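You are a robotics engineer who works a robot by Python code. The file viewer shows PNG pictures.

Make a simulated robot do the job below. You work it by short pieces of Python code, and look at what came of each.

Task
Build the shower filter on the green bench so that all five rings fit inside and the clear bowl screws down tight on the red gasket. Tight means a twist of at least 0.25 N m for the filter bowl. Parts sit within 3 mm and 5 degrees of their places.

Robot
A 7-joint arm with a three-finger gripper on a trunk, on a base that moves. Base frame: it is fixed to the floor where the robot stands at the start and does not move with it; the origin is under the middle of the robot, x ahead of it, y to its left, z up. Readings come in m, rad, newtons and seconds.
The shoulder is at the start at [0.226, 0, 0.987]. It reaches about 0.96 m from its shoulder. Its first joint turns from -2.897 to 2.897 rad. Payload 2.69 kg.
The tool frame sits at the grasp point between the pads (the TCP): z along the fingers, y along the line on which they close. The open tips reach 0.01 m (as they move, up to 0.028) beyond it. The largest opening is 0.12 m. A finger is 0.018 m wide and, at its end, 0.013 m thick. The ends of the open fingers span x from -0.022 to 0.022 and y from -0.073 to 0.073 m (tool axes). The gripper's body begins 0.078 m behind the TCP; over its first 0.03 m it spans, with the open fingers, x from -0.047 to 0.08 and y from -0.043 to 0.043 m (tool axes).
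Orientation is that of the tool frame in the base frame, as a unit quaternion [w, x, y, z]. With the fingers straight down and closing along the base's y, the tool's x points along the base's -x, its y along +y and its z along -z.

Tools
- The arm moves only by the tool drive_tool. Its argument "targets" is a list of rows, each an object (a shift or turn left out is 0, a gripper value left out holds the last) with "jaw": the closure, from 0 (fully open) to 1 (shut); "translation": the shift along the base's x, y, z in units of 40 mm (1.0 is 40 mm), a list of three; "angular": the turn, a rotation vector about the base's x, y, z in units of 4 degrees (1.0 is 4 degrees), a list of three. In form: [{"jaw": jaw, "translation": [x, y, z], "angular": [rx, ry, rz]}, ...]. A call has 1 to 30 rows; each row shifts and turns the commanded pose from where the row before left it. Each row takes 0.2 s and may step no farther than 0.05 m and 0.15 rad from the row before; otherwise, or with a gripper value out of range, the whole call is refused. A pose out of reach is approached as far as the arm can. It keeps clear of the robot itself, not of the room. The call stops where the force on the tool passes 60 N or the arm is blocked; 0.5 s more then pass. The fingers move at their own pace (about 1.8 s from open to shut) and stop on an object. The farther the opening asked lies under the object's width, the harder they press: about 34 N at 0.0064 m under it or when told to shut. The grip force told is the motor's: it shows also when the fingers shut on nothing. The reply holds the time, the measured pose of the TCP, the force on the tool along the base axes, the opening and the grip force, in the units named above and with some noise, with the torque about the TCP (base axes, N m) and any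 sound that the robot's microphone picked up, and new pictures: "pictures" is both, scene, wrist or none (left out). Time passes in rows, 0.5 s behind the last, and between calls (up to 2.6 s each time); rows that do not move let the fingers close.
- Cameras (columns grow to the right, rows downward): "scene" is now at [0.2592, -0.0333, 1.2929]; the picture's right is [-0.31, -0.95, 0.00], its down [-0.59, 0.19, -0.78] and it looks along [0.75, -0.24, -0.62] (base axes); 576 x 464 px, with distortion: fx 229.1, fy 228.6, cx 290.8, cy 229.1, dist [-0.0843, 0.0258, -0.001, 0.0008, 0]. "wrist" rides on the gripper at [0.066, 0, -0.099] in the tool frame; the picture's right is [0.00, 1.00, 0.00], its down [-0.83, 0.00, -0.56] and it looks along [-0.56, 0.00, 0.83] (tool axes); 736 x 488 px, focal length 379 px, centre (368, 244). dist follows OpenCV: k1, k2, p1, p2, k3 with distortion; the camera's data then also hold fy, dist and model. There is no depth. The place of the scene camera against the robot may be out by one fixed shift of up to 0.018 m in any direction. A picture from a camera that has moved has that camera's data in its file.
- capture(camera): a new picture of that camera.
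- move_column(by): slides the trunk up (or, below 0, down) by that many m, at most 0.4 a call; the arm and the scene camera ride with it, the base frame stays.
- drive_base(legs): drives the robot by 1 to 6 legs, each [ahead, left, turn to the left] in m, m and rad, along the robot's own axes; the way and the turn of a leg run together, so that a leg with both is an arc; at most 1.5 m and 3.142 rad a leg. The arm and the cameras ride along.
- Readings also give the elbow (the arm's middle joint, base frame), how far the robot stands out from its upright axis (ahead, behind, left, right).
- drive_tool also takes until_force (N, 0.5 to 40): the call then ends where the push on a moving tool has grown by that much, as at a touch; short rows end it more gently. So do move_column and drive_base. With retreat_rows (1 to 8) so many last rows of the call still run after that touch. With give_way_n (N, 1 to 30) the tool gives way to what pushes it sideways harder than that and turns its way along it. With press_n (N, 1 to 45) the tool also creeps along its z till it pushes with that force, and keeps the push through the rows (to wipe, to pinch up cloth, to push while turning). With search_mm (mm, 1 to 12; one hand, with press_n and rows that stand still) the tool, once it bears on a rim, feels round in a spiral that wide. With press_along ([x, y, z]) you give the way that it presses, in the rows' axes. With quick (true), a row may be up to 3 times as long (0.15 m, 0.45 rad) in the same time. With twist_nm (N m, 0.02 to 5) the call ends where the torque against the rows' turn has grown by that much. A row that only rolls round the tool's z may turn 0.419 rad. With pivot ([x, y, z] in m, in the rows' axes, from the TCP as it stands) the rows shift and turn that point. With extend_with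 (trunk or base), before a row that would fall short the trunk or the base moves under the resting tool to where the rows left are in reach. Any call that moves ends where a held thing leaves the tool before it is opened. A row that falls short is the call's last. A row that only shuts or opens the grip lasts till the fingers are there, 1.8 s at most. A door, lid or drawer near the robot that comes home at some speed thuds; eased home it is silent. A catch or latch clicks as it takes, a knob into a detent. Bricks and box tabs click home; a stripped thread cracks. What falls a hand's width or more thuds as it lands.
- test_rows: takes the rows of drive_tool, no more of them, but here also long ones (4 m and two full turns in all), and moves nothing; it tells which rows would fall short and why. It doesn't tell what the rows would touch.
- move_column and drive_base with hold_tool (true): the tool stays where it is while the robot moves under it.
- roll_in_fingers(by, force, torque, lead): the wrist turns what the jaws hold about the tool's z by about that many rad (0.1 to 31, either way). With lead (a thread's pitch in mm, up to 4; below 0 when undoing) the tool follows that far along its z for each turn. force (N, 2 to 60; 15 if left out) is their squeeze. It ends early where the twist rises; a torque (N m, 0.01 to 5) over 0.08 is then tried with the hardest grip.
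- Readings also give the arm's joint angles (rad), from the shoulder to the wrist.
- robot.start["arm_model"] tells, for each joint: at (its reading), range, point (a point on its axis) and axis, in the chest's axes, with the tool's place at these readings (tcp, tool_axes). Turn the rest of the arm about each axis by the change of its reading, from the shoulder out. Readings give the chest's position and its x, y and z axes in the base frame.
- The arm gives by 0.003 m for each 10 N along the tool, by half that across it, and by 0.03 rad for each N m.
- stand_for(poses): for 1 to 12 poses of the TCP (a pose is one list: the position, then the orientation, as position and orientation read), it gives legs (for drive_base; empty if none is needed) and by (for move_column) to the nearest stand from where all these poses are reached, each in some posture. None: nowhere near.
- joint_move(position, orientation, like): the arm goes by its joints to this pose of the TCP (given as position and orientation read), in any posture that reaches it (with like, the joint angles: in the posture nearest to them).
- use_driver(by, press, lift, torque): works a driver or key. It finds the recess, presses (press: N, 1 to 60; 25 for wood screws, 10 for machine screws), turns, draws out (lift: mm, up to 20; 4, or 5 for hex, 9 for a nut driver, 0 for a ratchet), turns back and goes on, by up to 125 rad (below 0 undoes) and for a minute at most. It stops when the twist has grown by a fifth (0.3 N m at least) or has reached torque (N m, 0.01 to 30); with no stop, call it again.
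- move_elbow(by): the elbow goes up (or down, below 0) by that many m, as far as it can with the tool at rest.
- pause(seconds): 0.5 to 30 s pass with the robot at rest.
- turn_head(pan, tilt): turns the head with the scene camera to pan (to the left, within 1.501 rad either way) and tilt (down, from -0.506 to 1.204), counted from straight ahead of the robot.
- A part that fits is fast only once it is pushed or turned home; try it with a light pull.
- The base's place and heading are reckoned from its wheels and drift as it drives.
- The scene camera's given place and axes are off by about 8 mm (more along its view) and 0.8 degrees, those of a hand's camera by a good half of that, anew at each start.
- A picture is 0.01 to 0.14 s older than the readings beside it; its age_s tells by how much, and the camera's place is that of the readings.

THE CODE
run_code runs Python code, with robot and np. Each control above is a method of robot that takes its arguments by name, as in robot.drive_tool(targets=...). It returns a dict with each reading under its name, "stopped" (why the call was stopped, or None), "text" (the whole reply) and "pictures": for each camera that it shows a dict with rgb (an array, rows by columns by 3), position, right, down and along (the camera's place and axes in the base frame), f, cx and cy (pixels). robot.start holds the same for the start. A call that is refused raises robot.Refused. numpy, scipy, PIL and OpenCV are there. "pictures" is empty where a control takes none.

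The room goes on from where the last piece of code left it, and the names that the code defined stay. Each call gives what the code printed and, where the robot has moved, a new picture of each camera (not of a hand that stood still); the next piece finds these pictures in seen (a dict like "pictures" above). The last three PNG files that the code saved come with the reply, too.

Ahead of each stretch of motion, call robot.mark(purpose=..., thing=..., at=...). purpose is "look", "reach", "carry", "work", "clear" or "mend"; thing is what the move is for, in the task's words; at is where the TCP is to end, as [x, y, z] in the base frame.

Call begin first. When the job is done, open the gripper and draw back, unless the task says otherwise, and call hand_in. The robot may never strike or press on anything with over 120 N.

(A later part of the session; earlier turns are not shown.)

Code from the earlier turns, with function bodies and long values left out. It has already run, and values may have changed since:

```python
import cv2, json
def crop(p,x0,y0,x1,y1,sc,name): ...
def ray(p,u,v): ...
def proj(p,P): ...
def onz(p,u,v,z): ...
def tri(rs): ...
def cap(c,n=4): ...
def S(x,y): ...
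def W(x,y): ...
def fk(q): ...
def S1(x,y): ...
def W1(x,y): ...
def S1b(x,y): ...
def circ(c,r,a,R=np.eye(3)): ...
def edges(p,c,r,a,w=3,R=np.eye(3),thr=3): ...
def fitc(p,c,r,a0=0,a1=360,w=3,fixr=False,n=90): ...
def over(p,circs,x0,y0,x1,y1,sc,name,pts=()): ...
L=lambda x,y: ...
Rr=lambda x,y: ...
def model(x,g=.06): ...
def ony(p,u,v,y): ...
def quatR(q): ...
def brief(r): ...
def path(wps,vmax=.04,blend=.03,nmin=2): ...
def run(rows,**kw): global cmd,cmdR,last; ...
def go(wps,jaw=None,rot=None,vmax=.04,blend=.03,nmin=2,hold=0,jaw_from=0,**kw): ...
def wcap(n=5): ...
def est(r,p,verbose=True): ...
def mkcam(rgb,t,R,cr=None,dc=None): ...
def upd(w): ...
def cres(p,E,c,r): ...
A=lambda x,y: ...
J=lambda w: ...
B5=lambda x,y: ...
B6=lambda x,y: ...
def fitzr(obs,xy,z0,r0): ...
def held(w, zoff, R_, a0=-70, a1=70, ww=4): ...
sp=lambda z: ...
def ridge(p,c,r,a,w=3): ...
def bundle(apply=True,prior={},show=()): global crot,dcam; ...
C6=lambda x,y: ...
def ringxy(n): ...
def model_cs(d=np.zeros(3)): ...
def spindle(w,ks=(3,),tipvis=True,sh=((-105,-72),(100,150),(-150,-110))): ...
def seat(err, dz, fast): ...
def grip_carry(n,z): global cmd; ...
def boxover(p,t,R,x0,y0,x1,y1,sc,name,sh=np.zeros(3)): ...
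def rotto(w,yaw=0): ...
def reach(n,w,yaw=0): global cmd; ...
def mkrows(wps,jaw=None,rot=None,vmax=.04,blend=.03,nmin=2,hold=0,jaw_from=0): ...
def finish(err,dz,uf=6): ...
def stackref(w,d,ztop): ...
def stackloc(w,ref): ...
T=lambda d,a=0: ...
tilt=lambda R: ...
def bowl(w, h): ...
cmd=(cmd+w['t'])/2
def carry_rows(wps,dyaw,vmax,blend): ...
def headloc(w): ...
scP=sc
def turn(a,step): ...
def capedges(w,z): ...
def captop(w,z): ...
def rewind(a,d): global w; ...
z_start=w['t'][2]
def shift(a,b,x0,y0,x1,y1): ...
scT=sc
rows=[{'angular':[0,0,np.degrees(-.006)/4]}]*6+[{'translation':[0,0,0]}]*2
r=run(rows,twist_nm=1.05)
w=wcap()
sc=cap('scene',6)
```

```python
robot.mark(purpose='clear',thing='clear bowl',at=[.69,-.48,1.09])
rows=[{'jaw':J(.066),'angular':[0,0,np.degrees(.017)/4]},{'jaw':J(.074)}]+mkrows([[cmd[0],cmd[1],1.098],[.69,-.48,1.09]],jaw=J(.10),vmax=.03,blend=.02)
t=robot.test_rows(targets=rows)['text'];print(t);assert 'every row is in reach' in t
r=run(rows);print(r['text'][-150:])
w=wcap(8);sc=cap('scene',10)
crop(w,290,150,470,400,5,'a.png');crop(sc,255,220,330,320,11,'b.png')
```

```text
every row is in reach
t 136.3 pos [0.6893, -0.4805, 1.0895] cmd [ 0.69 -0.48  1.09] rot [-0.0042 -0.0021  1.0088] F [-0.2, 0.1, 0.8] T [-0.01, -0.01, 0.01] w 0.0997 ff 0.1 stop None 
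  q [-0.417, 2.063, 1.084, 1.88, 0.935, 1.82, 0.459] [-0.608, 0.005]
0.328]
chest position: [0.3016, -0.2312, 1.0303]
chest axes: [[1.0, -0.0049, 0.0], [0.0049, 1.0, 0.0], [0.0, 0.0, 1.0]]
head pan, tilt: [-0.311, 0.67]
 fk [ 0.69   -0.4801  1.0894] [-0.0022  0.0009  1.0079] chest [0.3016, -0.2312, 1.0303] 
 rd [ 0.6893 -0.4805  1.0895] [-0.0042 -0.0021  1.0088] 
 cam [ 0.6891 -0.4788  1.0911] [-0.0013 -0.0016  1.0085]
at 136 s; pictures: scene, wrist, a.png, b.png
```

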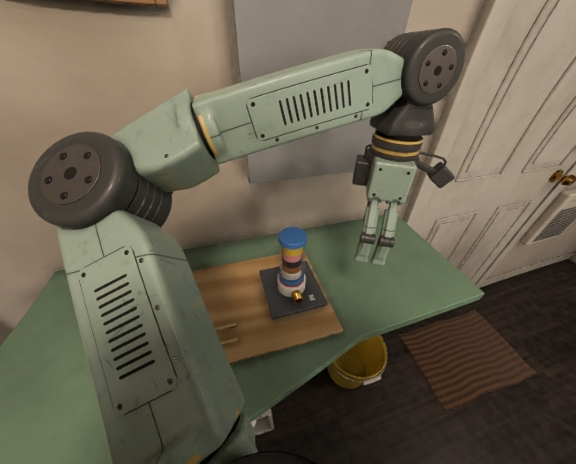

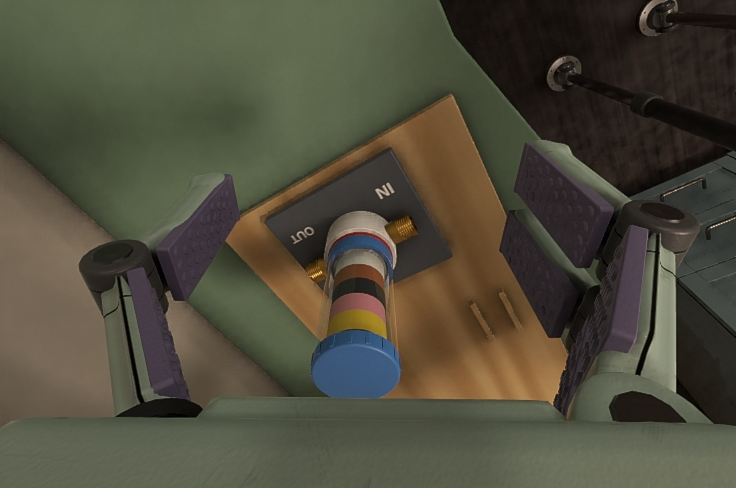

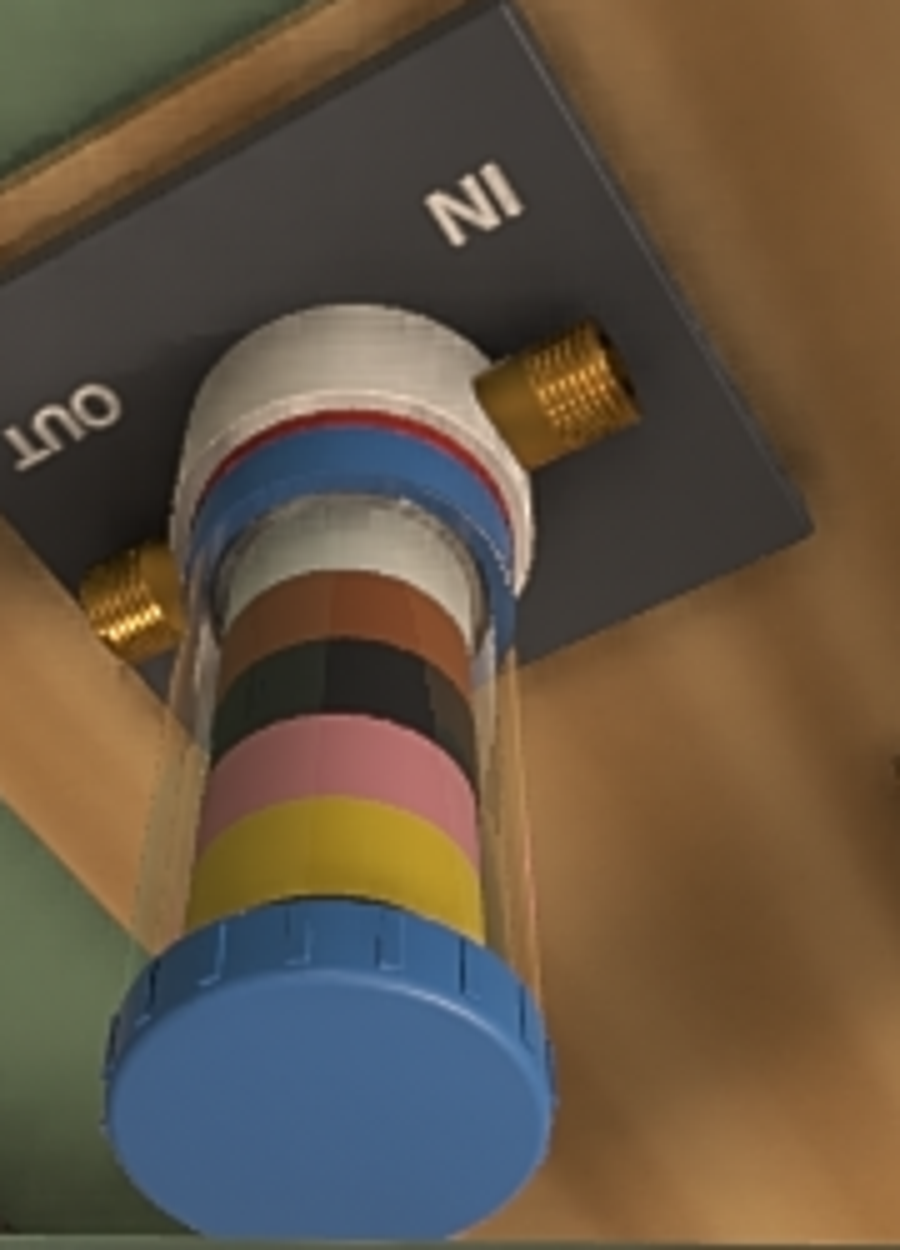

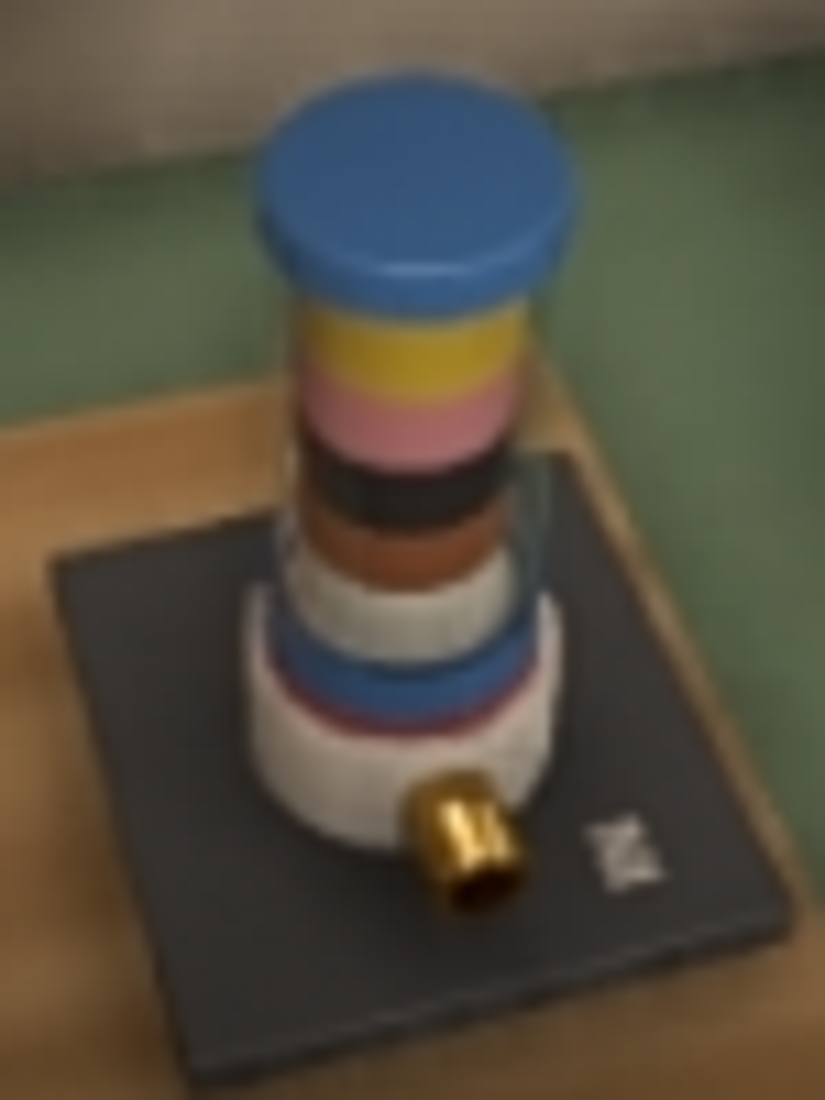

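Request:
hand_in()

```text
Handed in.
```

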